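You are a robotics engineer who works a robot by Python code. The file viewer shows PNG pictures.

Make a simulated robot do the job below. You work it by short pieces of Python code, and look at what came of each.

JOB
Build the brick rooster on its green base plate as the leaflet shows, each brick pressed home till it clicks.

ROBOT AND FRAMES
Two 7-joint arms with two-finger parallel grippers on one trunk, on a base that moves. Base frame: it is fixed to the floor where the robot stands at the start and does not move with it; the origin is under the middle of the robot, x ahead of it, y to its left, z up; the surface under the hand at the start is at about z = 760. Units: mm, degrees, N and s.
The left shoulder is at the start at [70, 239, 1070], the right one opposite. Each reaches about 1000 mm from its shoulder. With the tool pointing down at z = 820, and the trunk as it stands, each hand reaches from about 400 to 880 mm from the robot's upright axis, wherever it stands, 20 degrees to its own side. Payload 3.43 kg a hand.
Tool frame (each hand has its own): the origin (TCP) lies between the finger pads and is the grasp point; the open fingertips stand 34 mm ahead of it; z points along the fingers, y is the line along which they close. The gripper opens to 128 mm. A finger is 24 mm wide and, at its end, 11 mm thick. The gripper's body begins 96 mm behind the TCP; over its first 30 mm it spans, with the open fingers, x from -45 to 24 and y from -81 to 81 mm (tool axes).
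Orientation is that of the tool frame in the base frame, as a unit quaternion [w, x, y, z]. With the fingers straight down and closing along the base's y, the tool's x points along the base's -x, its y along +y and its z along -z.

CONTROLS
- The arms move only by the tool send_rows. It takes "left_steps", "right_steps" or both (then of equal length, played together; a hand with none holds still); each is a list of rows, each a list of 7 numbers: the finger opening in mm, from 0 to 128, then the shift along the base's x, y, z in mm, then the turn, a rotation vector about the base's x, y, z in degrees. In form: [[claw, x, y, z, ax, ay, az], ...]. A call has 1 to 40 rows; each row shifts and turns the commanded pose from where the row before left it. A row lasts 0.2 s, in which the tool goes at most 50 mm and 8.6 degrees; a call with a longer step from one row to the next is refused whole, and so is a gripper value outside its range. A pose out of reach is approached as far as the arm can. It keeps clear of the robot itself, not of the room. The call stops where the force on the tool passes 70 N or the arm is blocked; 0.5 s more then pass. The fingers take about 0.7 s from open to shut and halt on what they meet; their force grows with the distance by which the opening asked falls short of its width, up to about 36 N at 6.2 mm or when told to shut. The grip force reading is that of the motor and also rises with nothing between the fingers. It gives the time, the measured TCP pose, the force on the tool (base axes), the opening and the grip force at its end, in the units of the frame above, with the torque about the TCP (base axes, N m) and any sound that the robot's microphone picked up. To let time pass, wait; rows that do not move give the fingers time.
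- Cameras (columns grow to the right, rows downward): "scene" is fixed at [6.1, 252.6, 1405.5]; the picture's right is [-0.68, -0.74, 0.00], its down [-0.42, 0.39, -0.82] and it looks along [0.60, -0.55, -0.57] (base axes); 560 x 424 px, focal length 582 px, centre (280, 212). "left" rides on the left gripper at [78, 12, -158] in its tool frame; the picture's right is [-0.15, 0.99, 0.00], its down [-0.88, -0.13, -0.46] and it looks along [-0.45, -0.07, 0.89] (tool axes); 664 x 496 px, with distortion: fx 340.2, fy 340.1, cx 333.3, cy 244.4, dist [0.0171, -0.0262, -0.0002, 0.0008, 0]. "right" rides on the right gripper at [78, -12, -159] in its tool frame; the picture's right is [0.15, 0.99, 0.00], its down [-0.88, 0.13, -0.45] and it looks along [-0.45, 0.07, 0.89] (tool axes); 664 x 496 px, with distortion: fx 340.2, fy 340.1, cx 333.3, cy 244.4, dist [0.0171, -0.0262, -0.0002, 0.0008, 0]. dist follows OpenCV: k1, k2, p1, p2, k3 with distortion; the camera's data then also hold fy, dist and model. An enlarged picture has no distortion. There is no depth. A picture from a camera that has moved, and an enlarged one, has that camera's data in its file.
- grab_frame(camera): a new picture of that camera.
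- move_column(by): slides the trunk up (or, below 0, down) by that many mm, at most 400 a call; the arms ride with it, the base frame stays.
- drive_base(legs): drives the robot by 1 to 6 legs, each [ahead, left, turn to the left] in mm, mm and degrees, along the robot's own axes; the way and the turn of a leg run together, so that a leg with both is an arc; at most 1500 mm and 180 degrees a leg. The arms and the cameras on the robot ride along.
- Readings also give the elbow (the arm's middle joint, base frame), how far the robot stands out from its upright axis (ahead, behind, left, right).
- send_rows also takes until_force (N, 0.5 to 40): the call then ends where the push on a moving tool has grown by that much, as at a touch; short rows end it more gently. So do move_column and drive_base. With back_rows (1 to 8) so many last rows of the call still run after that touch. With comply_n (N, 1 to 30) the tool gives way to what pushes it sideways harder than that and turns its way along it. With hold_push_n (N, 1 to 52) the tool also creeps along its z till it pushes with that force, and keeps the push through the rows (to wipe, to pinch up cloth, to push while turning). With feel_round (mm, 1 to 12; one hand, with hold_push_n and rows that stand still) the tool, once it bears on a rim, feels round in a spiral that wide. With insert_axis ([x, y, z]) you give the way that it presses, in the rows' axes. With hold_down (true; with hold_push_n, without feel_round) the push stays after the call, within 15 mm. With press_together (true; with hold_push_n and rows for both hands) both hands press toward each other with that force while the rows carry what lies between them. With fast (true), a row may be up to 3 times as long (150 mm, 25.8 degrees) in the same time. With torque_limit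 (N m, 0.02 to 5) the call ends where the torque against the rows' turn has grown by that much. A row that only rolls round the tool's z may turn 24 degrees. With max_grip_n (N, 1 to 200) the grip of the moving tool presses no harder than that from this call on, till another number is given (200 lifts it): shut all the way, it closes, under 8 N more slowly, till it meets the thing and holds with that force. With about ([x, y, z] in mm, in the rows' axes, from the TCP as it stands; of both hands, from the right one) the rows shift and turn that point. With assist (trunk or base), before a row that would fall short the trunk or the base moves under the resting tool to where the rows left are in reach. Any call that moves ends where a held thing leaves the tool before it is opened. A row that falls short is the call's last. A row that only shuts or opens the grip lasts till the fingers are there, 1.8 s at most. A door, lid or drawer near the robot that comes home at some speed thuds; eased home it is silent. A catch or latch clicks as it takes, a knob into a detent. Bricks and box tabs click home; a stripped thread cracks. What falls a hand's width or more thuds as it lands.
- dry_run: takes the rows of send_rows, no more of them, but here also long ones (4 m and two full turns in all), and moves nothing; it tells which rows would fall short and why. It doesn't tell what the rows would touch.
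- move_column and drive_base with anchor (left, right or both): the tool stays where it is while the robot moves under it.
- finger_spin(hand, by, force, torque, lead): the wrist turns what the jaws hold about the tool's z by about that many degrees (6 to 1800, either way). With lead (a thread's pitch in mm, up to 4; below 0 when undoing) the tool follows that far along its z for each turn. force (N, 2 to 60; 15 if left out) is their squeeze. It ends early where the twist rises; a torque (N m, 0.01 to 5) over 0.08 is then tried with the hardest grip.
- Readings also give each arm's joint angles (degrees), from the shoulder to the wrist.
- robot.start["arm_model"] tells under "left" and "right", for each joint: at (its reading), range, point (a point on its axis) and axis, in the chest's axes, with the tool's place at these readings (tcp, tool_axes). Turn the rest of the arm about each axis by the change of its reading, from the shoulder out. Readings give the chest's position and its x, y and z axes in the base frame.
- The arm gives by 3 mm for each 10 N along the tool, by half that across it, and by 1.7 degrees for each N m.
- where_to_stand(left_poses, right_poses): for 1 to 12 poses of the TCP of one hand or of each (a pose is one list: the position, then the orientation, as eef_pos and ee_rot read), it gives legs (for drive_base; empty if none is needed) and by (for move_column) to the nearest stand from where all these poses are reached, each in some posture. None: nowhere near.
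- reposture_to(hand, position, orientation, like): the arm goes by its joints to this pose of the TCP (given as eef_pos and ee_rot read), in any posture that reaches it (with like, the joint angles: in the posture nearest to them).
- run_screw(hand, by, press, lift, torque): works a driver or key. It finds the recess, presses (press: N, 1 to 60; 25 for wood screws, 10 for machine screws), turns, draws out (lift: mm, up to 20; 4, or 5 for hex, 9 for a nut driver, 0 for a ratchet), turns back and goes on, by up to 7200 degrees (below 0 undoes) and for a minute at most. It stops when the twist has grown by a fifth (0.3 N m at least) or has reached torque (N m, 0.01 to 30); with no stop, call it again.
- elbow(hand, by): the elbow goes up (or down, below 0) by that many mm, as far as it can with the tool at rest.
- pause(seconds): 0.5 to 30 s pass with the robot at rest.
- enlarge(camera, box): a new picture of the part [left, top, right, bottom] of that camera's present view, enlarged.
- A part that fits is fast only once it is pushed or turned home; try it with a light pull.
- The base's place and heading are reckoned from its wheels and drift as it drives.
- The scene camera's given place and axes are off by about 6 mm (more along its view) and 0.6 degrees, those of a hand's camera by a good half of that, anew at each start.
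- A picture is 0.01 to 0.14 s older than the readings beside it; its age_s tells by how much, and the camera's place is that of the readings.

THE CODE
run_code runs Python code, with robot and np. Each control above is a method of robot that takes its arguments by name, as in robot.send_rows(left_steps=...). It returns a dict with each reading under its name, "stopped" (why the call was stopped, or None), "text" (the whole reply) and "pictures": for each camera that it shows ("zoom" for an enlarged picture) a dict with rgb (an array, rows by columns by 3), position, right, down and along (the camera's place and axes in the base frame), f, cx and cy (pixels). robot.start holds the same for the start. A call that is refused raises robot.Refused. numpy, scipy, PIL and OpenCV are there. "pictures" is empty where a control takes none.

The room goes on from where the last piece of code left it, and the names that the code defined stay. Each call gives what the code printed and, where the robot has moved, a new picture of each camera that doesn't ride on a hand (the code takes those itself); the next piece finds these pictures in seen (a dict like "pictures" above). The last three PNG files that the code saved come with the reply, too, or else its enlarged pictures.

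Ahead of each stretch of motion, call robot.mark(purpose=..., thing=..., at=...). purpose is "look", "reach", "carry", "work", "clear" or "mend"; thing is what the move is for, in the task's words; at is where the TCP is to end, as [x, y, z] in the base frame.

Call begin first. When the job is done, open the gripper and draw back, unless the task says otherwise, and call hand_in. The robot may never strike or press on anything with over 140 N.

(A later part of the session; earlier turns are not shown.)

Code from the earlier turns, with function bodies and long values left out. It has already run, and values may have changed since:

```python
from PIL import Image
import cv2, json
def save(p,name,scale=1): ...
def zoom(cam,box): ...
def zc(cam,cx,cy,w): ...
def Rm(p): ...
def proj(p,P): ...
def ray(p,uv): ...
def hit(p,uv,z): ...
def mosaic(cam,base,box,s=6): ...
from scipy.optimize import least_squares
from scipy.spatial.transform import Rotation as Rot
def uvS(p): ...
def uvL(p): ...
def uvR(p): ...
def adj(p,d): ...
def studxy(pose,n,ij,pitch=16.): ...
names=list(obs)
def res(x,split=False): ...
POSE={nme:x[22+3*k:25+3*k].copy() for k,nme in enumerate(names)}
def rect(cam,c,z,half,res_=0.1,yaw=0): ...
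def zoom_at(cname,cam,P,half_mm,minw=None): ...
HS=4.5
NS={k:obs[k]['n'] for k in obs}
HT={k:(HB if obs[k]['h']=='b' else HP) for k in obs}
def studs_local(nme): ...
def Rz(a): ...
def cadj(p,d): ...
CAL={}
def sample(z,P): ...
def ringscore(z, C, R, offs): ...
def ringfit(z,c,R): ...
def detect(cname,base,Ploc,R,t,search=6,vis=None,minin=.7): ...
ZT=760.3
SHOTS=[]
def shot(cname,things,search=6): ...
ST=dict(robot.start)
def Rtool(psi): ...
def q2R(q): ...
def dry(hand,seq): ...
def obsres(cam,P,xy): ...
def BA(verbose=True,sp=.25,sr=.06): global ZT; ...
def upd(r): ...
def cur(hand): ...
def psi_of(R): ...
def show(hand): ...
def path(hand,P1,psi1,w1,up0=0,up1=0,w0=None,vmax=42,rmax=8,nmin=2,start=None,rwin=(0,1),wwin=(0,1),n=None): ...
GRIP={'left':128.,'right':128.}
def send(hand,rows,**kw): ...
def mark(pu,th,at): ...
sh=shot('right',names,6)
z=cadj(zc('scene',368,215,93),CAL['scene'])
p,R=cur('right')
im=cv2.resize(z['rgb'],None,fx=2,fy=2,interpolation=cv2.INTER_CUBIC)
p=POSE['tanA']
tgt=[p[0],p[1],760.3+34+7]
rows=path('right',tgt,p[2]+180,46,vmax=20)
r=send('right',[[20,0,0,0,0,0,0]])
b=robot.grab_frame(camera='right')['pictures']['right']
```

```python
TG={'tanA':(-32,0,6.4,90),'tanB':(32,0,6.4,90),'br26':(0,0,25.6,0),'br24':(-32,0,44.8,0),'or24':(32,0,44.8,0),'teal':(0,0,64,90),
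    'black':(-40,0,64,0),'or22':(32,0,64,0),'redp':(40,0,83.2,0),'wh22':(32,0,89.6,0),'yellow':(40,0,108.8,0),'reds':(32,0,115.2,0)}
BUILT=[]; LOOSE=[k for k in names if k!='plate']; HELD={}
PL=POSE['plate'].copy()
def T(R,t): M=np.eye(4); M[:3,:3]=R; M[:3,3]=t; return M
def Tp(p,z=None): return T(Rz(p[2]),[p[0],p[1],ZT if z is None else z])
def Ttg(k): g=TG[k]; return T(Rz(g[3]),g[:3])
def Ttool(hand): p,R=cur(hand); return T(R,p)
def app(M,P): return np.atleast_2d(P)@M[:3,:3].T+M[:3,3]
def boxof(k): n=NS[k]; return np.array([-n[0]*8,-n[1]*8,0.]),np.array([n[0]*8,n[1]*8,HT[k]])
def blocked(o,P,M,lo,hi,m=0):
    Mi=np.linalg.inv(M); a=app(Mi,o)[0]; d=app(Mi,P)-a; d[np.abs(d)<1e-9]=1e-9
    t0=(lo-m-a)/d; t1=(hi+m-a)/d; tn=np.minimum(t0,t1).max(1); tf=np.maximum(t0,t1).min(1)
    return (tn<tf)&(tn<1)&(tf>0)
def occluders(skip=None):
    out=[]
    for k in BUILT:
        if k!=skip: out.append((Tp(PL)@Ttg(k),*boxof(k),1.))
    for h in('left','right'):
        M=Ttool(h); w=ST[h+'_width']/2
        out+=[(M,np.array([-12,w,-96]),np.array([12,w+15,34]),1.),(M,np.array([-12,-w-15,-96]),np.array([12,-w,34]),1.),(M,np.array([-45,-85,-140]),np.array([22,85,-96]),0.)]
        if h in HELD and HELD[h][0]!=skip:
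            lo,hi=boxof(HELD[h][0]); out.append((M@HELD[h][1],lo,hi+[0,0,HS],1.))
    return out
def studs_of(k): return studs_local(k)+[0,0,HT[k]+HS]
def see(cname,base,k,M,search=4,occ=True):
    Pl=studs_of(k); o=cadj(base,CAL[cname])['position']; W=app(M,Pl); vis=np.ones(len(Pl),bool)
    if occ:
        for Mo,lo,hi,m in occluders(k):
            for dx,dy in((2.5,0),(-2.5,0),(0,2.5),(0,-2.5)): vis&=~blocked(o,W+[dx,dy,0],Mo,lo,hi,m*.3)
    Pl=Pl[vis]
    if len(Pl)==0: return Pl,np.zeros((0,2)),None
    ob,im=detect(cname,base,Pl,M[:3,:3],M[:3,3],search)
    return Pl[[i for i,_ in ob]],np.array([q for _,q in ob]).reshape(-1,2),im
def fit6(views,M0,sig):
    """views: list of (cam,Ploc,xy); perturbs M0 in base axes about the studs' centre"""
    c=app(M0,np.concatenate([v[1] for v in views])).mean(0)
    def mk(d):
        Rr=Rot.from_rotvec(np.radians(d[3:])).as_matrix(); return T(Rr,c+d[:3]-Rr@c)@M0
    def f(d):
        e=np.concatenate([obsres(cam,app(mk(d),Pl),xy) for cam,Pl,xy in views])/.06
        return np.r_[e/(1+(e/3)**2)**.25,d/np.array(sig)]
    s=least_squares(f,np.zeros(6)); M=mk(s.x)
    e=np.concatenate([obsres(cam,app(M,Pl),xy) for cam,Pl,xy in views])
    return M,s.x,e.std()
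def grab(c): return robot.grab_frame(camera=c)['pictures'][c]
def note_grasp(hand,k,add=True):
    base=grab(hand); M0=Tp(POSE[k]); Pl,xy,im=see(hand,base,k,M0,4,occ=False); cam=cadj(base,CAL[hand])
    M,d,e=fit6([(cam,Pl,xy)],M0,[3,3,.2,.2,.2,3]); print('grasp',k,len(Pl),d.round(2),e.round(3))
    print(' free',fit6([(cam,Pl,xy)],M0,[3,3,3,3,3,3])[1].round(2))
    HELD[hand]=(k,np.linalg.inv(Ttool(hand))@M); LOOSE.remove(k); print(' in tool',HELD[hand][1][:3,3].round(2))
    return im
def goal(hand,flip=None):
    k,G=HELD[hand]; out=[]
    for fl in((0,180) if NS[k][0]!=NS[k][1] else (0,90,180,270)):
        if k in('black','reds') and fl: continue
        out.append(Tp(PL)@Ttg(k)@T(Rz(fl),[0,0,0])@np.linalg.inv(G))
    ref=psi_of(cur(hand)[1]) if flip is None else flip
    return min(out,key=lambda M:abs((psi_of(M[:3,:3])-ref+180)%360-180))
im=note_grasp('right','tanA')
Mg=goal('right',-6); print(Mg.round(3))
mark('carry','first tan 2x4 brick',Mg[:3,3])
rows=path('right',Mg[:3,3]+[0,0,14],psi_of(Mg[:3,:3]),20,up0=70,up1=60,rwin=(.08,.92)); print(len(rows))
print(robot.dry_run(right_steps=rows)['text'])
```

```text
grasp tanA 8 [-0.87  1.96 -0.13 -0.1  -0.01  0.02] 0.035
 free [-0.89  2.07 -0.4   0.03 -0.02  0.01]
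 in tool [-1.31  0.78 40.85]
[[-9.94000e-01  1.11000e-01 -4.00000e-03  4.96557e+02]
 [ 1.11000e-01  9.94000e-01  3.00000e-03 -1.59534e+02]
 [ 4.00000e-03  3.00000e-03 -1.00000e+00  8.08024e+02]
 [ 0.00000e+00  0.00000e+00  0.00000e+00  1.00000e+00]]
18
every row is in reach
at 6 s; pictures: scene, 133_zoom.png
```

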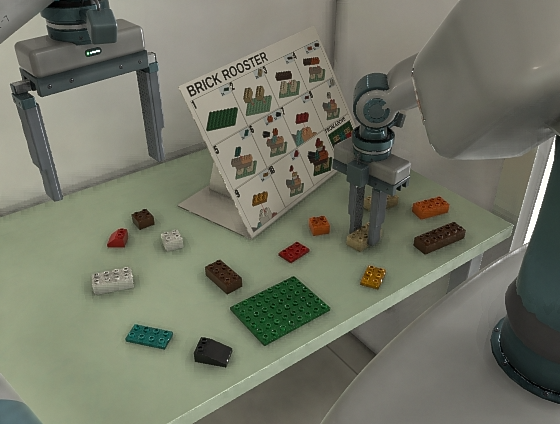

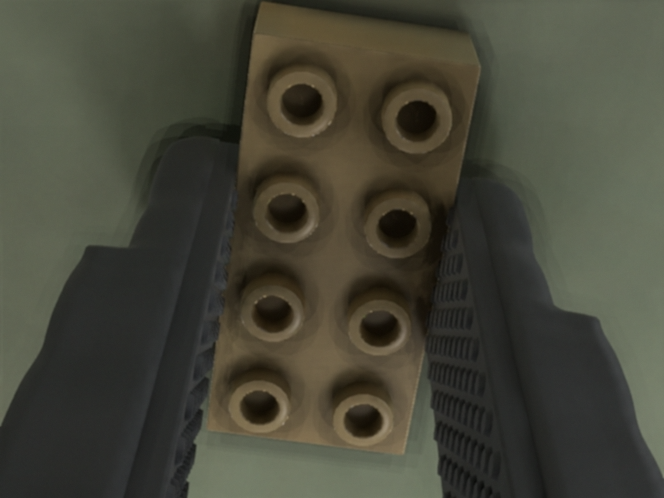

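```python
base=grab('right'); cam=cadj(base,CAL['right'])
for k in('or22','br26','tanB'):
    Pl,xy,im=see('right',base,k,Tp(POSE[k]),4); print(k,len(Pl),fit6([(cam,Pl,xy)],Tp(POSE[k]),[3,3,.2,.2,.2,3])[1].round(2))
base=grab('scene'); cam=cadj(base,CAL['scene'])
for k in('tanA','or22','br26','plate'):
    Pl,xy,im=see('scene',base,k,Tp(POSE[k]),4); print('scene',k,len(Pl),fit6([(cam,Pl,xy)],Tp(POSE[k]),[3,3,.02,.02,.02,3])[1].round(2))
print(ST['chest position'],ST['chest axes'],ST['robot x, y, heading'])
z=cadj(zc('scene',364,230,93),CAL['scene'])
p,R=cur('right'); im=cv2.resize(z['rgb'],None,fx=2,fy=2,interpolation=cv2.INTER_CUBIC)
for sy in(1,-1):
    pts=np.array([[12,sy*16,34],[-12,sy*16,34],[-12,sy*27,34],[12,sy*27,34]])@R.T+p
    cv2.polylines(im,[np.round((proj(z,pts)*2-.5)*16).astype(np.int32)],True,(255,0,0),1,cv2.LINE_AA,4)
Image.fromarray(im).save('c.png')
```

```text
or22 4 [ 0.17  1.59 -0.11 -0.08  0.08 -0.02]
br26 9 [ 0.39  1.96 -0.09 -0.04  0.19 -0.  ]
tanB 1 [ 0.01  2.06 -0.    0.    0.    0.  ]
scene tanA 5 [-1.41 -0.03  0.   -0.   -0.   -0.11]
scene or22 4 [-0.27  0.06  0.   -0.   -0.   -0.03]
scene br26 12 [-0.26  0.07 -0.    0.   -0.   -0.01]
scene plate 48 [-0.23  0.02 -0.    0.02  0.01 -0.  ]
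[4.4, -2.4, 1069.7] [[1.0, 0.0, -0.004], [0.0, 1.0, 0.0015], [0.004, -0.0015, 1.0]] [-0.9, 1.2, -0.0]
at 6 s; pictures: c.png
```

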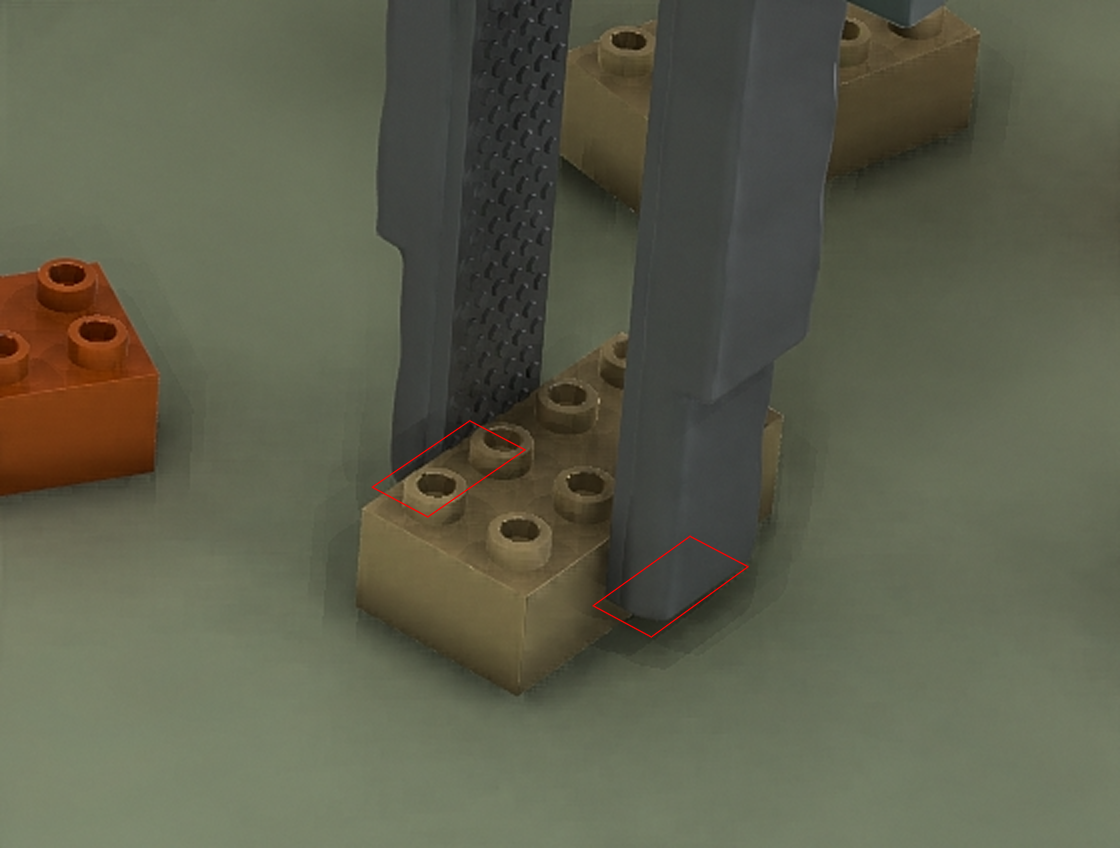

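```python
def wshot(cname,things,search=4):
    base=grab(cname); sh=dict(cam=cname,base={k:v for k,v in base.items() if k!='rgb'},obs={},ims={},rgb=base['rgb'])
    for k in things:
        Pl,xy,im=see(cname,base,k,Tp(POSE[k]),search)
        if len(Pl)>=3: sh['obs'][k]=(Pl,xy); sh['ims'][k]=im
    print(cname,{k:len(v[0]) for k,v in sh['obs'].items()}); return sh
SHOTS.append(wshot('right',LOOSE))
mark('carry','first tan 2x4 brick',Mg[:3,3])
rows=path('right',Mg[:3,3]+[0,0,12],psi_of(Mg[:3,:3]),20,up0=70,up1=60,rwin=(.08,.92))
r=send('right',rows)
sh=wshot('right',LOOSE+['plate']); SHOTS.append(sh); BA(sp=.7,sr=.3); PL=POSE['plate'].copy()
Image.fromarray(sh['rgb']).save('a.png'); Image.fromarray(sh['ims']['plate']).save('b.png')
save(zc('scene',268,305,110),'c.png',2)
```

```text
right {'or22': 4, 'br26': 9}
right t 9.7 pos [ 496.6 -158.2  820.4] psi -6.31 tilt [0.13 0.22 0.  ] w 30.6 grip 35.7 F [0.4, -0.2, -0.5] T [-0.03, -0.03, 0.01] stop None j [-65.3, 146.7, 56.0, 122.9, 97.7, -62.6, 87.8]
right {'redp': 3, 'teal': 8, 'plate': 27}
ZT 760.41 2.24
scene [  2.53   0.21 -16.48   0.24  -0.25   0.11] [1.9  1.91 1.58 0.24 0.25 0.24]
left [-1.29 -1.65  5.02 -0.02 -0.12  0.13] [0.85 1.29 2.16 0.18 0.18 0.18]
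right [ 1.83  0.78 -3.29 -0.04 -0.24 -0.15] [0.62 1.09 2.04 0.13 0.13 0.15]
('scene', np.float64(0.023), array([ 0.08,  0.01, -0.13,  0.14, -0.14,  0.06]))
('left', np.float64(0.02), array([-0.13, -0.17,  0.13, -0.05, -0.23,  0.24]))
('right', np.float64(0.023), array([-0.33, -0.32,  0.3 , -0.08, -0.01, -0.06]))
('right', np.float64(0.039), array([-0.42,  0.46,  0.63,  0.02, -0.14, -0.02]))
('right', np.float64(0.033), array([ 0.38, -0.67, -0.48,  0.1 , -0.15, -0.11]))
('right', np.float64(0.023), array([ 0.55,  0.61, -0.53, -0.11, -0.14, -0.09]))
at 10 s; pictures: scene, a.png, b.png, c.png
```

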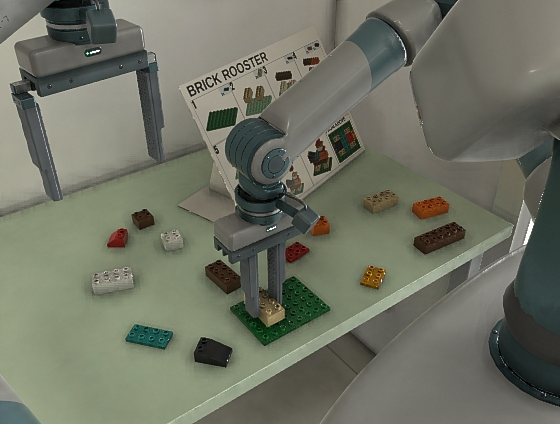

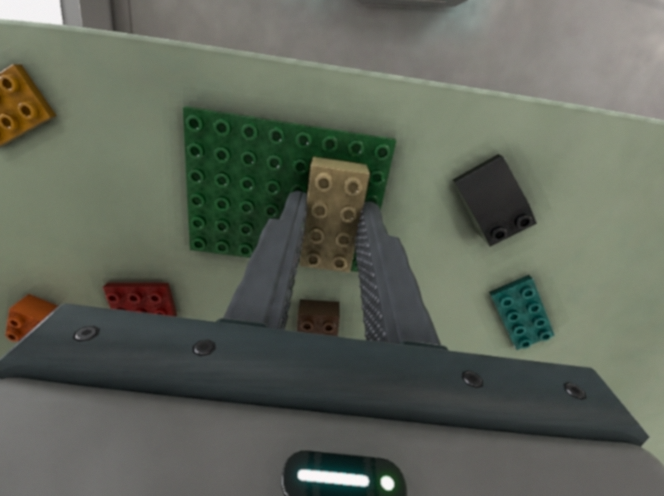

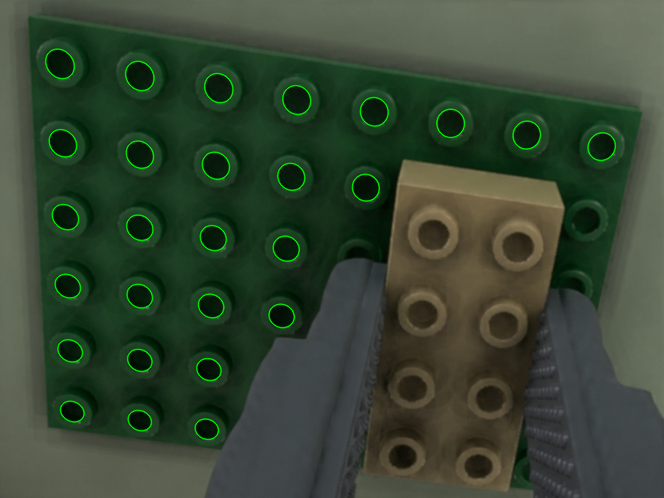

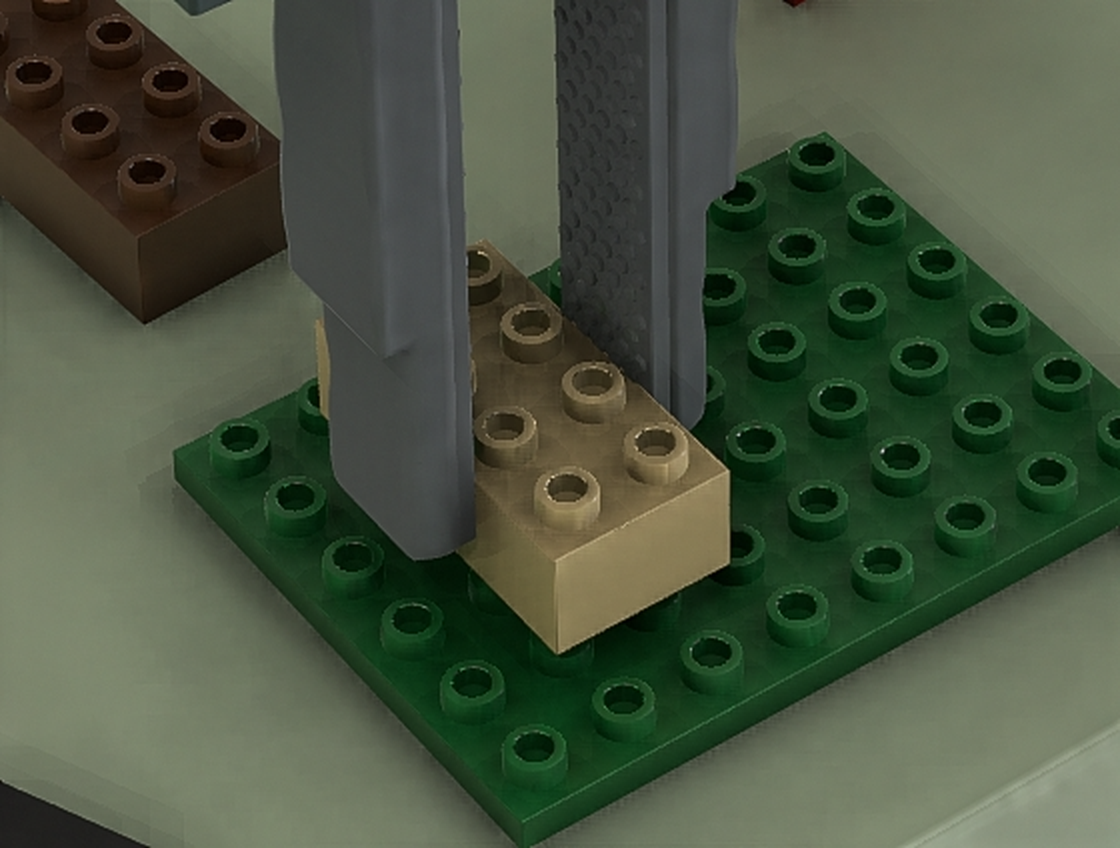

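```python
def movecam(cam,M):
    q=dict(cam); q['position']=app(M,cam['position'])[0]
    for k in('right','down','along'): q[k]=M[:3,:3]@cam[k]
    return q
def asm_view(c,base,search=3):
    Ps=[];xs=[];ims=[]
    for k in ['plate']+BUILT:
        Mk=np.eye(4) if k=='plate' else Ttg(k)
        Pl,xy,im=see(c,base,k,Tp(PL)@Mk,search)
        if len(Pl): Ps.append(app(Mk,Pl)); xs.append(xy); ims.append(im)
    return (np.concatenate(Ps),np.concatenate(xs),ims) if Ps else (np.zeros((0,3)),np.zeros((0,2)),[])
def plate_now(verbose=True):
    global PL
    base=grab('scene'); cam=cadj(base,CAL['scene']); P,xy,_=asm_view('scene',base,4)
    if len(P)<6: print('plate hidden'); return
    M,d,e=fit6([(cam,P,xy)],Tp(PL),[3,3,.01,.01,.01,3]); new=np.array([M[0,3],M[1,3],np.degrees(np.arctan2(M[1,0],M[0,0]))%360])
    if verbose: print('plate by scene',len(P),new.round(2),'moved',(new-PL).round(2),'rms',e.round(3))
    PL=new
def locate(hand,cams=None,k=None,M0=None):
    global LASTIM
    if k is None: k,G=HELD[hand]; M0=Ttool(hand)@G
    views=[]; LASTIM={}
    for c in (cams or [hand,'scene']):
        base=grab(c); cam=cadj(base,CAL[c]); P,xy,_=asm_view(c,base)
        if len(P)<5: print(c,'sees too little of the build',len(P)); continue
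        M,d,e=fit6([(cam,P,xy)],Tp(PL),[3,3,.3,.05,.05,.5] if c=='scene' else [3,3,2,.5,.5,1])
        Pl,xb,im=see(c,base,k,M0,4,occ=(c!=hand)); LASTIM[c]=im
        print(' ',c,'build studs',len(P),d.round(2),'rms %.3f'%e,'brick studs',len(Pl))
        if len(Pl): views.append((movecam(cam,Tp(PL)@np.linalg.inv(M)),Pl,xb))
    Mt=Tp(PL)@Ttg(k)
    def rep(M,tag):
        D=M[:3,:3]@Mt[:3,:3].T; yaw=np.degrees(np.arctan2(D[1,0],D[0,0])); q=90 if NS[k][0]==NS[k][1] and k!='reds' else 180 if k not in('black','reds') else 360
        yaw=(yaw+q/2)%q-q/2; zax=M[:3,2]; tilt=np.degrees([-zax[1],zax[0]]); off=M[:3,3]-Mt[:3,3]
        print(' ',tag,'offset',off.round(2),'yaw %.2f'%yaw,'tilt',tilt.round(2)); return off,yaw,tilt
    if len(views)>1: rep(fit6(views[:1],M0,[3,3,2,1,1,2])[0],'first only')
    M,d,e=fit6(views,M0,[3,3,2,1,1,2]); out=rep(M,'%s rms %.3f'%(k,e))
    return out
# scene camera: fold its shot term into the calibration
def BA2(verbose=True):
    BA(verbose,sp=.7,sr=.3)
    s=SHOTS[0]; ob=s['obs']
    f=lambda d: np.concatenate([obsres(cadj(s['base'],d),app(Tp(POSE[k]),Pl),xy) for k,(Pl,xy) in ob.items()])
    CAL['scene']=least_squares(f,CAL['scene']).x
BA2(False); PL=POSE['plate'].copy(); print(grab('scene')['position'],PL)
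plate_now()
off,yaw,tilt=locate('right')
print(robot.dry_run(right_steps=[[20,float(-off[0]),float(-off[1]),-5,0,0,0],[20,0,0,-10,0,0,0],[20,0,0,-10,0,0,0]])['text'])
```

```text
[   6.1  252.6 1405.5] [ 494.29730808 -190.1524498   263.67972413]
plate by scene 25 [ 494.31 -190.19  263.67] moved [ 0.01 -0.03 -0.01] rms 0.029
  right build studs 27 [-0.72  0.02 -1.09  0.21  0.06  0.01] rms 0.021 brick studs 8
  scene build studs 25 [-0.16  0.19  0.23  0.02  0.01  0.01] rms 0.028 brick studs 5
  first only offset [-0.99 -0.68 11.39] yaw 0.00 tilt [-0.22 -0.33]
  tanA rms 0.039 offset [-1.16 -0.63 11.59] yaw 0.06 tilt [-0.05 -0.21]
right hand would fall short: row 2, 3 (row 2: joint 1, 2 at its end (1 is at the shoulder); short by 10.0 mm and 0.0 degrees; another posture of the arm reaches the last pose; with assist the robot looks for a place from which the rows are in reach)
at 10 s; pictures: scene, 168_zoom.png, 170_zoom.png, 171_zoom.png
```

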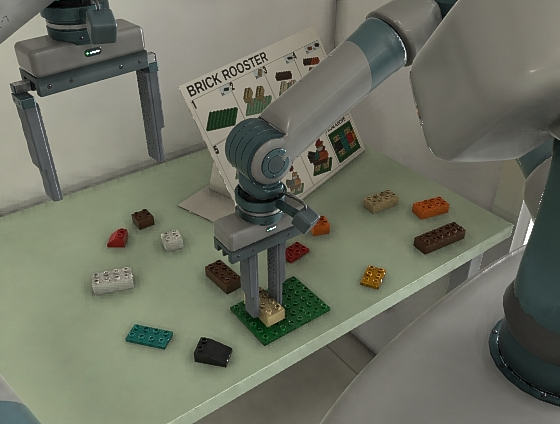

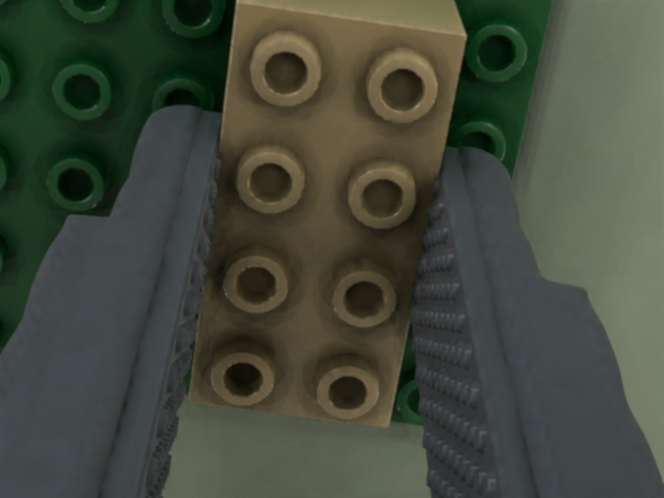

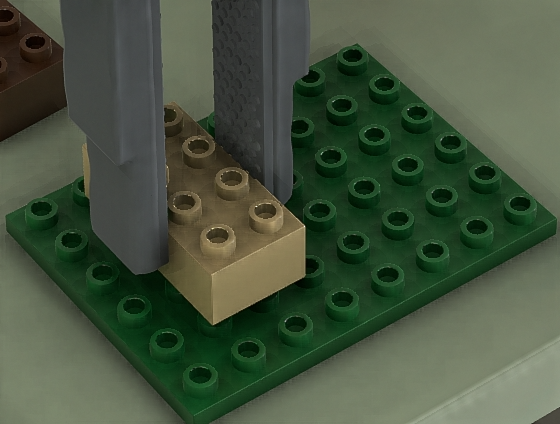

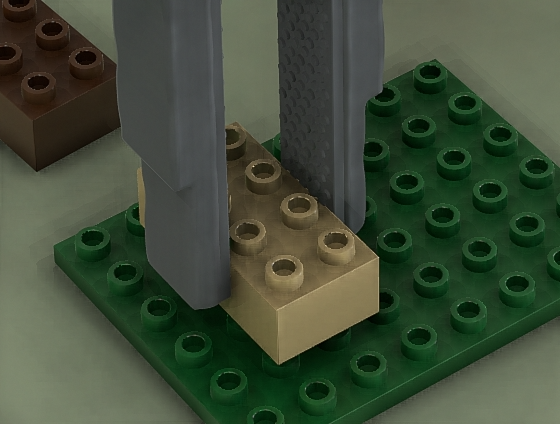

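```python
AM=robot.start['arm_model']
def fk(hand,q):
    m=AM[hand]; M=np.eye(4)
    for i in range(7):
        a=np.array(m['axis'][i]); a=a/np.linalg.norm(a); p=np.array(m['point'][i]); R=Rot.from_rotvec(a*np.radians(q[i]-m['at'][i])).as_matrix()
        M=M@T(R,p-R@p)
    return M@T(np.array(m['tool_axes']).T,m['tcp'])
print(fk('right',ST['right_joint angles'])[:3,3]+ST['chest position'])
def ik(hand,P,psi,dz,q0):
    rg=np.array(AM[hand]['range']); mid=rg.mean(1); half=(rg[:,1]-rg[:,0])/2; P=np.array(P)-[4.4,-2.4,1069.7+dz]
    def f(q):
        M=fk(hand,q); marg=half-np.abs(q-mid)
        return np.r_[M[:3,3]-P,Rot.from_matrix(M[:3,:3]@Rtool(psi).T).as_rotvec(degrees=True)*3,.3*np.exp(-marg/10)]
    s=least_squares(f,q0); return s.x,(half-np.abs(s.x-mid)).min()
for dz in(0,-50,-100,-150):
    print(dz)
    for P,psi in(((497,-158,795),-6),((494,-190,815),84),((491,-222,930),84),((428,-524,800),78),((444,-357,795),114),((497,-592,800),70)):
        q0=np.array(ST['right_joint angles']); q0[6]=80-psi
        q,m=ik('right',P,psi,dz,q0); print('  R',P,q.round(),m.round())
    for P,psi in(((610,-168,800),-3),((497,-158,840),-96),((828,-90,800),-133),((489,-55,800),-145),((491,-222,920),-96)):
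        q0=np.array(ST['left_joint angles']); q0[6]=-105-psi*(-1) if False else -105+psi*(-1)
        q,m=ik('left',P,psi,dz,q0); print('  L',P,q.round(),m.round())
```

```text
[ 494.81664071 -157.62138938  825.32164831]
0
  R (497, -158, 795) [-66. 149.  51. 122.  95. -58.  88.] -2.0
  R (494, -190, 815) [-62. 145.  49. 124.  98. -58.  -6.] 2.0
  R (491, -222, 930) [-52. 137.  57. 123. 111. -72. -15.] 10.0
  R (428, -524, 800) [-22. 104.   5. 118.  94. -69. -48.] 26.0
  R (444, -357, 795) [-47. 126.  24. 130.  92. -53. -53.] 14.0
  R (497, -592, 800) [-36. 113.  10.  98. 107. -60. -57.] 30.0
  L (610, -168, 800) [  89.   -8.  -94.   67.  -89.   86. -108.] 15.0
  L (497, -158, 840) [  72.   -7.  -68.   92. -109.  114.  176.] -4.0
  L (828, -90, 800) [  85.  -19.  -69.   10. -113.   80.   76.] 4.0
  L (489, -55, 800) [  97.    9. -103.  107.  -87.   76.  132.] 32.0
  L (491, -222, 920) [ 84. -15. -70.  80. -99. 111. 177.] -5.0
-50
  R (497, -158, 795) [-63. 147.  56. 122. 101. -63.  86.] 0.0
  R (494, -190, 815) [-59. 143.  54. 123. 103. -64.  -9.] 4.0
  R (491, -222, 930) [-50. 136.  62. 120. 115. -78. -17.] 11.0
  R (428, -524, 800) [-13. 106.   2. 118.  99. -73. -49.] 26.0
  R (444, -357, 795) [-42. 123.  29. 130.  99. -62. -57.] 14.0
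  R (497, -592, 800) [-31. 111.  14.  99. 106. -70. -56.] 35.0
  L (610, -168, 800) [  95.   -8.  -95.   67.  -84.   87. -108.] 15.0
  L (497, -158, 840) [ 128.  -14. -126.   91.  -44.   54.  160.] 9.0
  L (828, -90, 800) [  90.  -19.  -77.   10. -104.   83.   76.] 4.0
  L (489, -55, 800) [ 103.    9. -103.  107.  -80.   76.  131.] 32.0
  L (491, -222, 920) [ 127.  -17. -115.   78.  -44.   69.  161.] 6.0
-100
  R (497, -158, 795) [-60. 145.  61. 121. 107. -69.  83.] 2.0
  R (494, -190, 815) [-56. 141.  59. 122. 109. -70. -11.] 6.0
  R (491, -222, 930) [-49. 136.  67. 117. 119. -85. -19.] 11.0
  R (428, -524, 800) [ 125.   87. -116.  117.   96.  -97.  -47.] 18.0
  R (444, -357, 795) [-38. 121.  35. 129. 105. -70. -59.] 15.0
  R (497, -592, 800) [ 122.   80. -117.   98.   96.  -93.  -53.] 22.0
  L (610, -168, 800) [ 100.   -8.  -96.   66.  -78.   88. -110.] 15.0
  L (497, -158, 840) [ 131.  -12. -123.   90.  -41.   59.  158.] 11.0
  L (828, -90, 800) [ 94. -19. -86.  10. -93.  85.  76.] 4.0
  L (489, -55, 800) [ 110.    9. -103.  106.  -73.   76.  128.] 32.0
  L (491, -222, 920) [ 130.  -16. -111.   74.  -43.   75.  160.] 7.0
-150
  R (497, -158, 795) [-58. 144.  66. 120. 112. -75.  81.] 3.0
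  R (494, -190, 815) [-54. 140.  65. 120. 114. -77. -13.] 7.0
  R (491, -222, 930) [-47. 136.  72. 112. 123. -91. -20.] 11.0
  R (428, -524, 800) [ 138.   85. -123.  115.  101. -102.  -47.] 13.0
  R (444, -357, 795) [-35. 119.  40. 127. 110. -77. -61.] 17.0
  R (497, -592, 800) [ 132.   78. -122.   96.   99.  -98.  -54.] 17.0
  L (610, -168, 800) [ 106.   -9.  -97.   64.  -72.   89. -111.] 14.0
  L (497, -158, 840) [ 134.  -10. -120.   87.  -38.   64.  156.] 13.0
  L (828, -90, 800) [ 99. -19. -94.  10. -83.  87.  76.] 4.0
  L (489, -55, 800) [ 116.    9. -103.  105.  -66.   76.  125.] 32.0
  L (491, -222, 920) [ 131.  -15. -108.   70.  -42.   82.  159.] 8.0
at 10 s; pictures: none, as the robot has not moved
```

```python
mark('carry','first tan 2x4 brick',Mg[:3,3])
r=upd(robot.move_column(by=-110,anchor='right')); show('right'); show('left'); print(ST['chest position'],ST['chest axes'])
print({k:v for k,v in grab('scene').items() if k!='rgb'})
print(robot.dry_run(right_steps=[[20,1,1,-5,0,0,0],[20,0,0,-10,0,0,0],[20,0,0,-12,0,0,0]])['text'])
```

```text
right t 11.9 pos [ 496.9 -159.4  821.5] psi -6.31 tilt [0.13 0.22 0.  ] w 30.6 grip 35.7 F [1.3, -0.4, -0.2] T [-0.02, -0.03, 0.0] stop None j [-55.9, 144.6, 62.6, 120.8, 111.3, -71.5, 81.6]
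left t 11.9 pos [596.9   1.5 966.8] psi -0.00 tilt [0.11 0.   0.  ] w 128.1 grip 0.0 F [-0.2, 0.7, 0.6] T [0.01, -0.01, -0.01] stop None j [105.6, 11.9, -74.8, 82.0, -76.8, 109.9, -105.5]
[3.7, -1.3, 960.4] [[1.0, 0.0, -0.0044], [0.0, 1.0, 0.0007], [0.0044, -0.0007, 1.0]]
{'position': array([   6.1,  252.6, 1405.5]), 'right': array([-0.676 , -0.7369,  0.    ]), 'down': array([-0.4225,  0.3876, -0.8193]), 'along': array([ 0.6037, -0.5539, -0.5734]), 'f': 582.5, 'cx': 280.0, 'cy': 212.0, 'age_s': 0.032}
every row is in reach
at 12 s; pictures: scene
```

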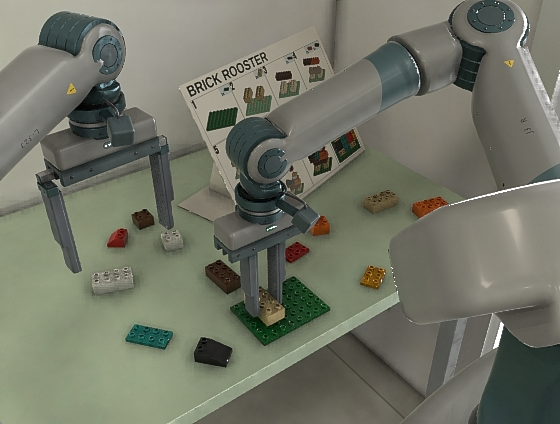

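```python
def correct(hand,off,yaw,tilt,zleft,gain=1.,tg=1.,n=2,**kw):
    # turn about the brick's base, shift onto the seat
    k,G=HELD[hand]; r=np.array([-tilt[0]*tg,-tilt[1]*tg,-yaw]); lever=cur(hand)[1]@G[:3,3]
    d=np.array([-off[0]*gain,-off[1]*gain,zleft-off[2]])-np.cross(np.radians(r),lever)
    return send(hand,[[GRIP[hand],*map(float,d/n),*map(float,r/n)]]*n,**kw)
off,yaw,tilt=locate('right')
correct('right',off,yaw,tilt,6.0)
off,yaw,tilt=locate('right')
```

```text
right build studs 27 [-1.59  0.12 -0.36  0.2  -0.02 -0.  ] rms 0.019 brick studs 8
  scene build studs 27 [-0.16  0.19  0.23  0.02  0.01  0.01] rms 0.027 brick studs 5
  first only offset [-0.67 -0.9  12.53] yaw 0.00 tilt [-0.17 -0.35]
  tanA rms 0.043 offset [-0.83 -0.83 12.73] yaw 0.06 tilt [ 0.04 -0.23]
right t 12.7 pos [ 496.4 -158.7  814.6] psi -6.31 tilt [0.13 0.34 0.  ] w 30.6 grip 35.9 F [-0.5, 0.1, 0.7] T [0.03, -0.01, 0.01] stop None j [-56.4, 144.7, 62.1, 121.1, 110.5, -70.8, 81.9]
  right build studs 27 [-1.72  0.85  0.13  0.24 -0.03  0.02] rms 0.020 brick studs 8
  scene build studs 24 [-0.07  0.08  0.1   0.01  0.    0.02] rms 0.021 brick studs 5
  first only offset [-0.6  -0.99  5.13] yaw -0.00 tilt [-0.19 -0.22]
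  tanA rms 0.036 offset [-0.74 -0.92  5.33] yaw 0.03 tilt [-0.02 -0.11]
at 13 s; pictures: scene, 187_zoom.png, 189_zoom.png, 190_zoom.png
```

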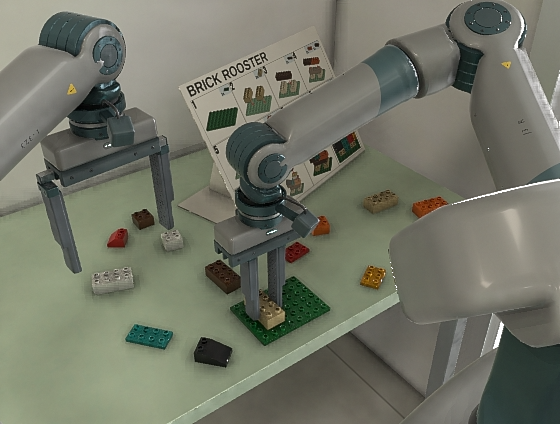

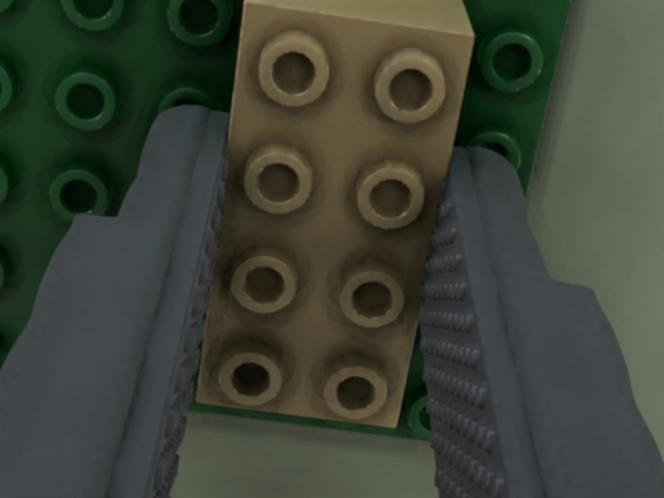

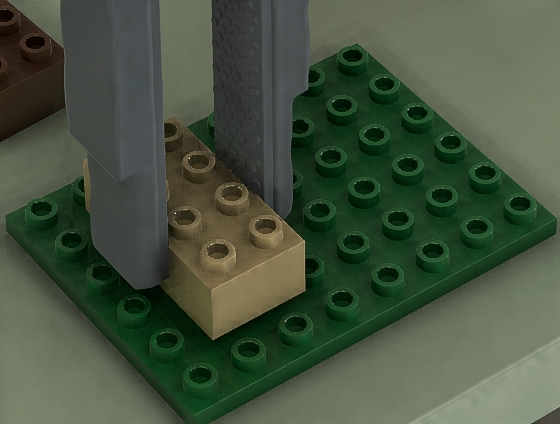

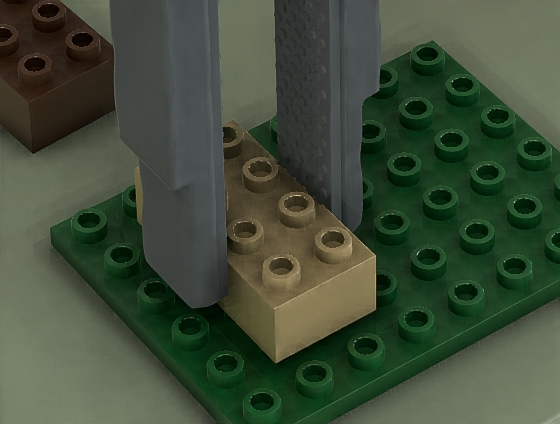

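```python
mark('work','first tan 2x4 brick',Mg[:3,3])
r=send('right',[[20,.75,.9,-.3,0,0,0],[20,0,0,-1.5,0,0,0],[20,0,0,-1.5,0,0,0],[20,0,0,-1.5,0,0,0]],until_force=5)
print(r['text'][:200]); print([l for l in r['text'].split('\n') if 'sound' in l or 'click' in l])
off,yaw,tilt=locate('right'); plate_now()
```

```text
right t 14.3 pos [ 497.8 -158.   811.2] psi -6.19 tilt [ 0.01  0.23 -0.  ] w 30.6 grip 36.5 F [0.5, 0.5, -0.1] T [-0.03, 0.02, -0.01] stop stopped in row 4 (right hand): the force on the tool changed by as much as was asked; the commanded pose now lies on the row's line, as far along as the tool got j [-56.6, 145.2, 61.8, 120.8, 110.4, -70.6, 81.9]
t: 14.3
left_eef_pos: [597.0, 1.4, 966.3]
left_ee_rot: [0.0, 0.0, 1.0, 0.001]
left_force: [-0.4, -0.1, -0.1]
left_ft_torque: [-0.02, 0.0, 0.01]
left_width: 128.1
left_gripper_force: 0.1
left_joint ang
[]
  right build studs 28 [-0.41  0.72  0.43  0.28 -0.16  0.06] rms 0.026 brick studs 8
  scene build studs 25 [ 0.35  0.99  0.14  0.   -0.02  0.05] rms 0.033 brick studs 5
  first only offset [ 0.36 -0.01  2.9 ] yaw -0.01 tilt [-0.39 -0.21]
  tanA rms 0.034 offset [0.08 0.06 3.34] yaw 0.05 tilt [-0.17 -0.03]
plate by scene 24 [ 494.74 -189.27  263.72] moved [0.43 0.92 0.05] rms 0.026
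at 14 s; pictures: scene, 197_zoom.png, 198_zoom.png, 200_zoom.png
```

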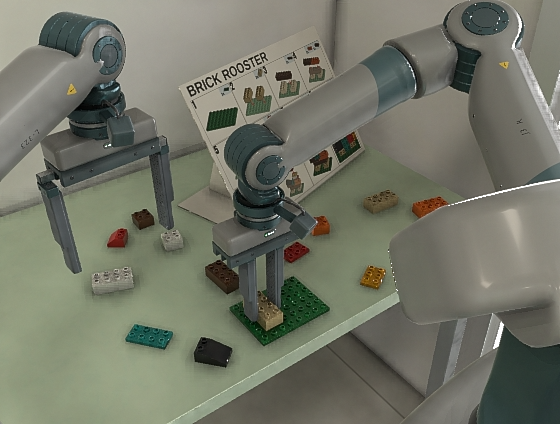

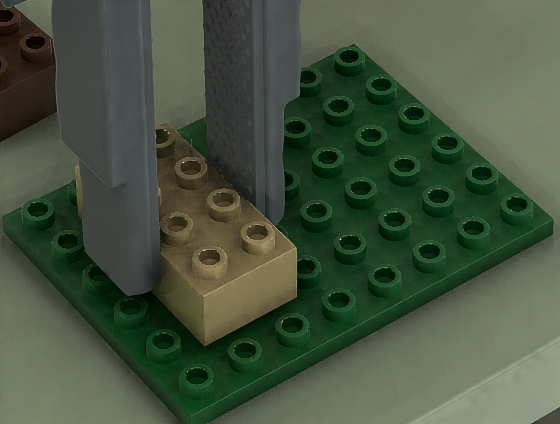

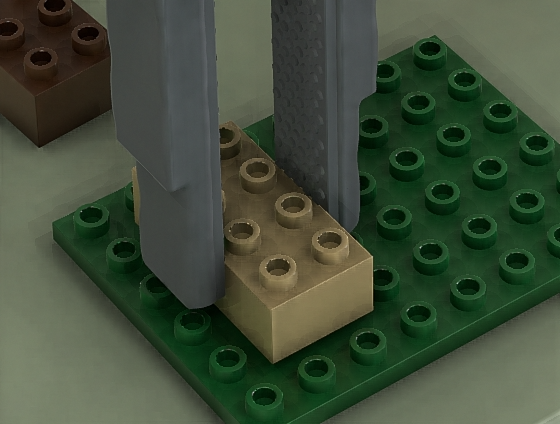

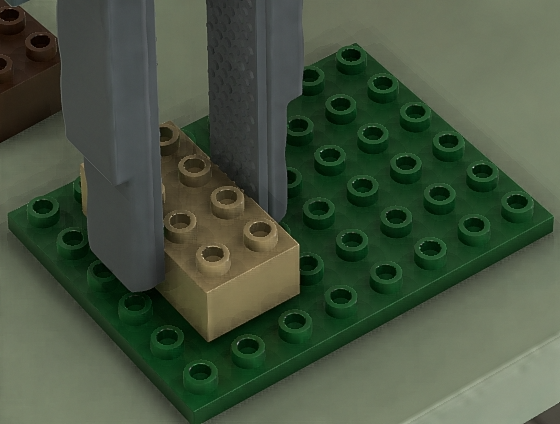

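```python
def extra(r):
    skip=('left_','right_','t:','trunk','robot x','stands','chest','right joints','left joints')
    print([l for l in r['text'].split('\n') if not l.startswith(skip)])
r=send('right',[[20,0,0,0,0,0,0]]*6,hold_push_n=30); extra(r)
off,yaw,tilt=locate('right'); plate_now()
save(zc('scene',268,310,93),'c.png',2)
```

```text
right t 15.7 pos [ 498.7 -157.4  807. ] psi -6.19 tilt [-0.11  0.12 -0.  ] w 30.6 grip 36.1 F [-0.7, -3.5, 29.7] T [0.0, 0.1, -0.01] stop None j [-56.9, 145.5, 61.3, 120.6, 110.0, -70.1, 81.9]
['heard: click']
  right build studs 28 [-2.09  0.79 -0.36  0.32  0.04  0.  ] rms 0.025 brick studs 8
  scene build studs 24 [ 0.01  0.15  0.07  0.   -0.    0.  ] rms 0.026 brick studs 5
  first only offset [ 0.35 -0.01 -0.26] yaw 0.02 tilt [-0.48 -0.23]
  tanA rms 0.031 offset [0.09 0.02 0.11] yaw 0.03 tilt [-0.39 -0.05]
plate by scene 24 [ 494.8  -189.17  263.72] moved [0.06 0.1  0.  ] rms 0.022
at 16 s; pictures: scene, c.png
```

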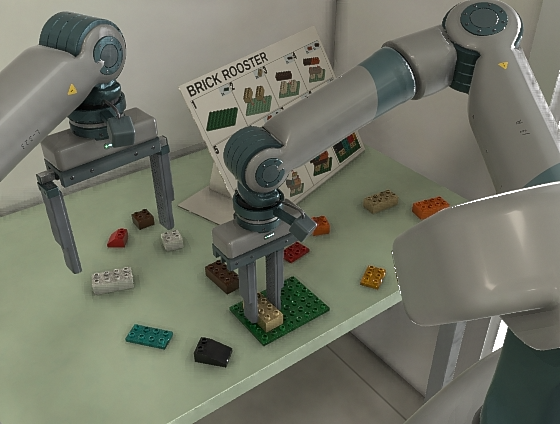

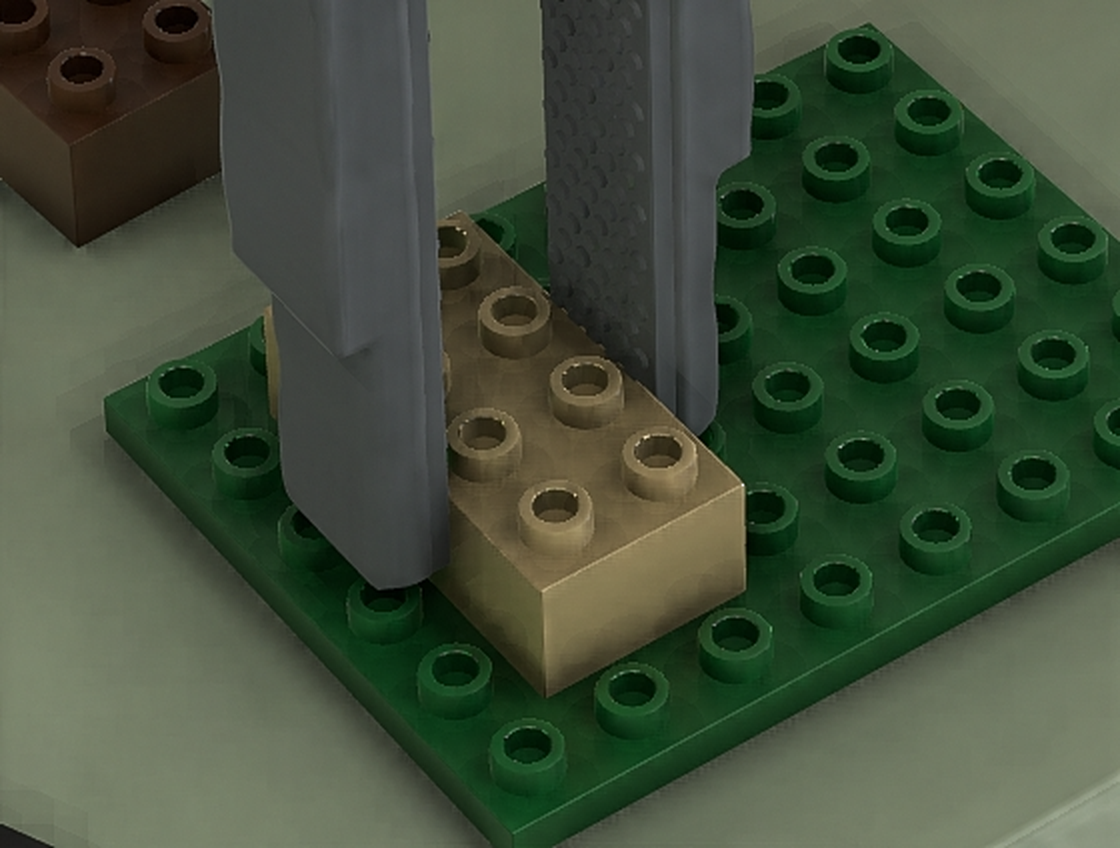

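```python
r=robot.grab_frame(camera='right'); print({k:v for k,v in r.items() if k!='pictures' and (k.startswith('right') or k in('t','text'))})
```

```text
{'text': 'taken'}
at 16 s; pictures: none, as the robot has not moved
```

```python
def release(hand,w=46):
    k=HELD[hand][0]; mark('clear',LABEL[k],cur(hand)[0]+[0,0,40])
    r=send(hand,[[w,0,0,0,0,0,0]]); extra(r); BUILT.append(k); del HELD[hand]
LABEL={'tanA':'first tan 2x4 brick','tanB':'second tan 2x4 brick','br26':'brown 2x6 brick','br24':'brown 2x4 brick','or24':'orange 2x4 brick','teal':'teal 2x4 plate','black':'black slope brick','or22':'orange 2x2 brick','redp':'red 2x3 plate','wh22':'white 2x2 brick','yellow':'yellow 2x3 plate','reds':'red slope brick'}
release('right')
p=POSE['tanB']; tgt=[p[0],p[1],ZT+34+38]
mark('reach',LABEL['tanB'],[p[0],p[1],ZT+41])
rows=path('right',tgt,p[2]-180,48,up0=90,up1=50,rwin=(.15,.95)); print(len(rows))
t=robot.dry_run(right_steps=rows)['text']; print(t)
if t.startswith('every'):
    r=send('right',rows); extra(r)
    plate_now(); locate('right',['scene'],'tanA',Tp(PL)@Ttg('tanA'))
    sh=wshot('right',LOOSE); SHOTS.append(sh); Image.fromarray(sh['rgb']).save('a.png')
```

```text
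right t 16.6 pos [ 499.7 -157.3  807. ] psi -6.19 tilt [ 0.01  0.23 -0.  ] w 46.4 grip 0.0 F [0.5, -0.1, 0.1] T [-0.02, 0.0, -0.01] stop None j [-56.6, 145.4, 61.1, 120.8, 110.1, -69.9, 81.8]
[]
16
every row is in reach
right t 20.6 pos [ 575.5 -537.2  820.4] psi 78.55 tilt [ 0.16 -0.02 -0.  ] w 47.7 grip 0.0 F [0.2, 0.0, -0.4] T [-0.01, -0.01, -0.01] stop None j [-51.4, 115.2, 50.5, 89.9, 105.3, -86.2, -59.4]
[]
plate by scene 41 [ 495.81 -189.16  263.76] moved [1.01 0.01 0.04] rms 0.049
  scene build studs 41 [-0.21  0.19  0.27 -0.01  0.05 -0.01] rms 0.040 brick studs 8
  tanA rms 0.012 offset [ 0.26 -0.24 -0.24] yaw 0.02 tilt [-0.32 -0.01]
right {'tanB': 8, 'or24': 8, 'br26': 12}
at 21 s; pictures: scene, a.png
```

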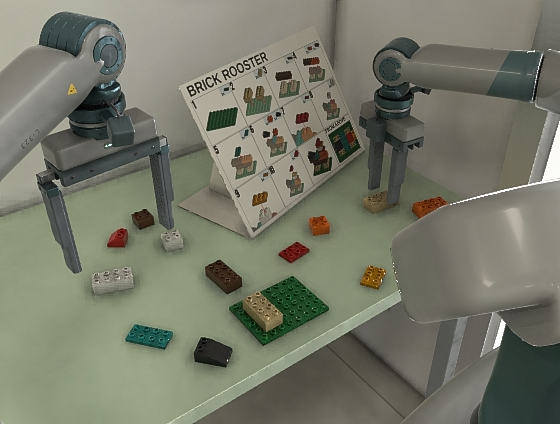

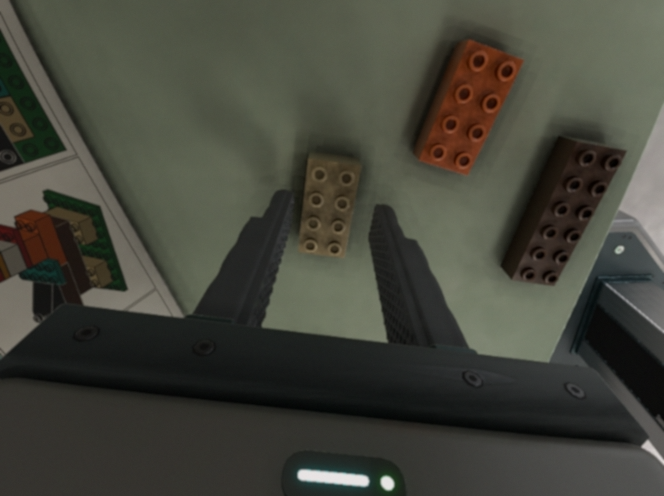

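```python
def pick_pose(hand,k,psi_rel,shift=0.,tip=7.):
    """TCP target from the hand camera, in the frame of the present readings"""
    base=grab(hand); cam=cadj(base,CAL[hand]); M0=Tp(POSE[k]); Pl,xy,im=see(hand,base,k,M0,5)
    M,d,e=fit6([(cam,Pl,xy)],M0,[3,3,1,.3,.3,3 if len(Pl)>2 else .3]); print('pick',k,len(Pl),d.round(2),e.round(3))
    c=app(M,[shift,0,0])[0]; yaw=POSE[k][2]+d[5]; ps=psi_of(cur(hand)[1]); psi=ps+((yaw+psi_rel-ps+45)%90-45)
    return np.array([c[0],c[1],ZT+34+tip]),psi
def grip(hand,k,psi_rel=0,shift=0.,tip=7.,wopen=44,wshut=20):
    tgt,psi=pick_pose(hand,k,psi_rel,shift,tip)
    rows=path(hand,tgt,psi,wopen,vmax=16)
    r=send(hand,rows+[[wshut,0,0,0,0,0,0]]); extra(r)
    return note_grasp(hand,k)
im=grip('right','tanB'); Image.fromarray(im).save('a.png')
```

```text
pick tanB 8 [ 0.94 -0.14 -0.28  0.02 -0.02 -0.11] 0.011
right t 21.9 pos [ 579.7 -539.6  801.3] psi 78.39 tilt [-0.18 -0.14 -0.  ] w 30.5 grip 36.0 F [0.6, -0.5, 0.2] T [-0.05, 0.0, 0.0] stop None j [-50.5, 116.2, 45.7, 90.0, 106.1, -82.1, -59.9]
[]
grasp tanB 8 [ 1.05 -0.76 -0.07 -0.01  0.07 -0.06] 0.036
 free [ 1.06 -0.65 -0.34  0.21  0.31 -0.05]
 in tool [-1.07  1.27 40.95]
at 22 s; pictures: scene, a.png
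```

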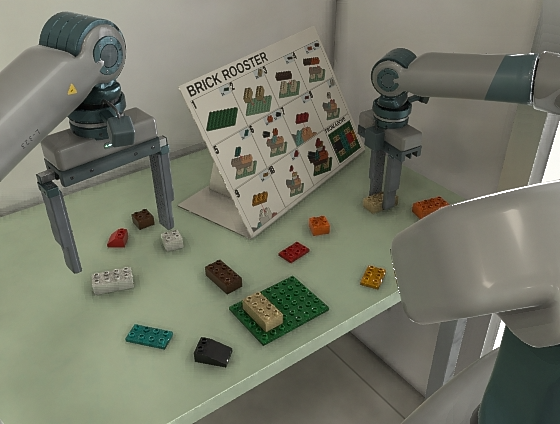

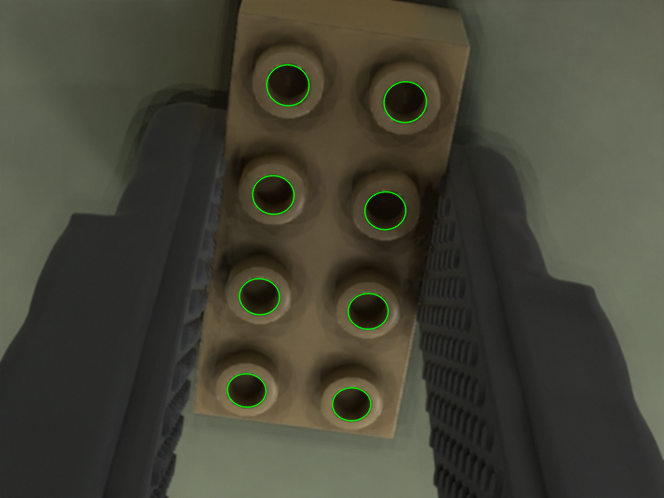

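```python
def carry(hand,ref,h=10,up0=70,up1=60,rwin=(.08,.92)):
    k=HELD[hand][0]; Mg=goal(hand,ref); mark('carry',LABEL[k],Mg[:3,3])
    ps=psi_of(Mg[:3,:3]); ps=ref+(ps-ref+180)%360-180
    rows=path(hand,Mg[:3,3]+[0,0,h],ps,GRIP[hand],up0=up0,up1=up1,rwin=rwin)
    t=robot.dry_run(**{hand+'_steps':rows+[[GRIP[hand],0,0,-h-14,0,0,0]]})['text']; print(len(rows),t)
    if not t.startswith('every'): return None
    r=send(hand,rows); extra(r); return Mg
Mg=carry('right',-6)
plate_now(); off,yaw,tilt=locate('right')
save(grab('right'),'a.png'); save(zc('scene',280,300,110),'c.png',2)
```

```text
15 every row is in reach
right t 25.5 pos [ 490.4 -220.2  816. ] psi -6.31 tilt [ 0.01  0.11 -0.  ] w 30.5 grip 35.7 F [0.2, 0.9, -0.5] T [0.0, -0.01, 0.03] stop None j [-45.3, 141.2, 47.0, 123.4, 114.2, -64.1, 72.3]
[]
plate by scene 24 [ 495.84 -189.13  263.77] moved [0.03 0.03 0.01] rms 0.059
  right build studs 18 [-0.44  0.88  1.92 -0.19 -0.02 -0.07] rms 0.049 brick studs 8
  scene build studs 24 [-0.34  0.29  0.43 -0.01  0.03 -0.02] rms 0.054 brick studs 4
  first only offset [ 0.26 -0.23  8.03] yaw 0.08 tilt [ 0.38 -0.3 ]
  tanB rms 0.043 offset [-0.35 -0.32  8.92] yaw 0.07 tilt [0.18 0.25]
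at 26 s; pictures: scene, a.png, c.png
```

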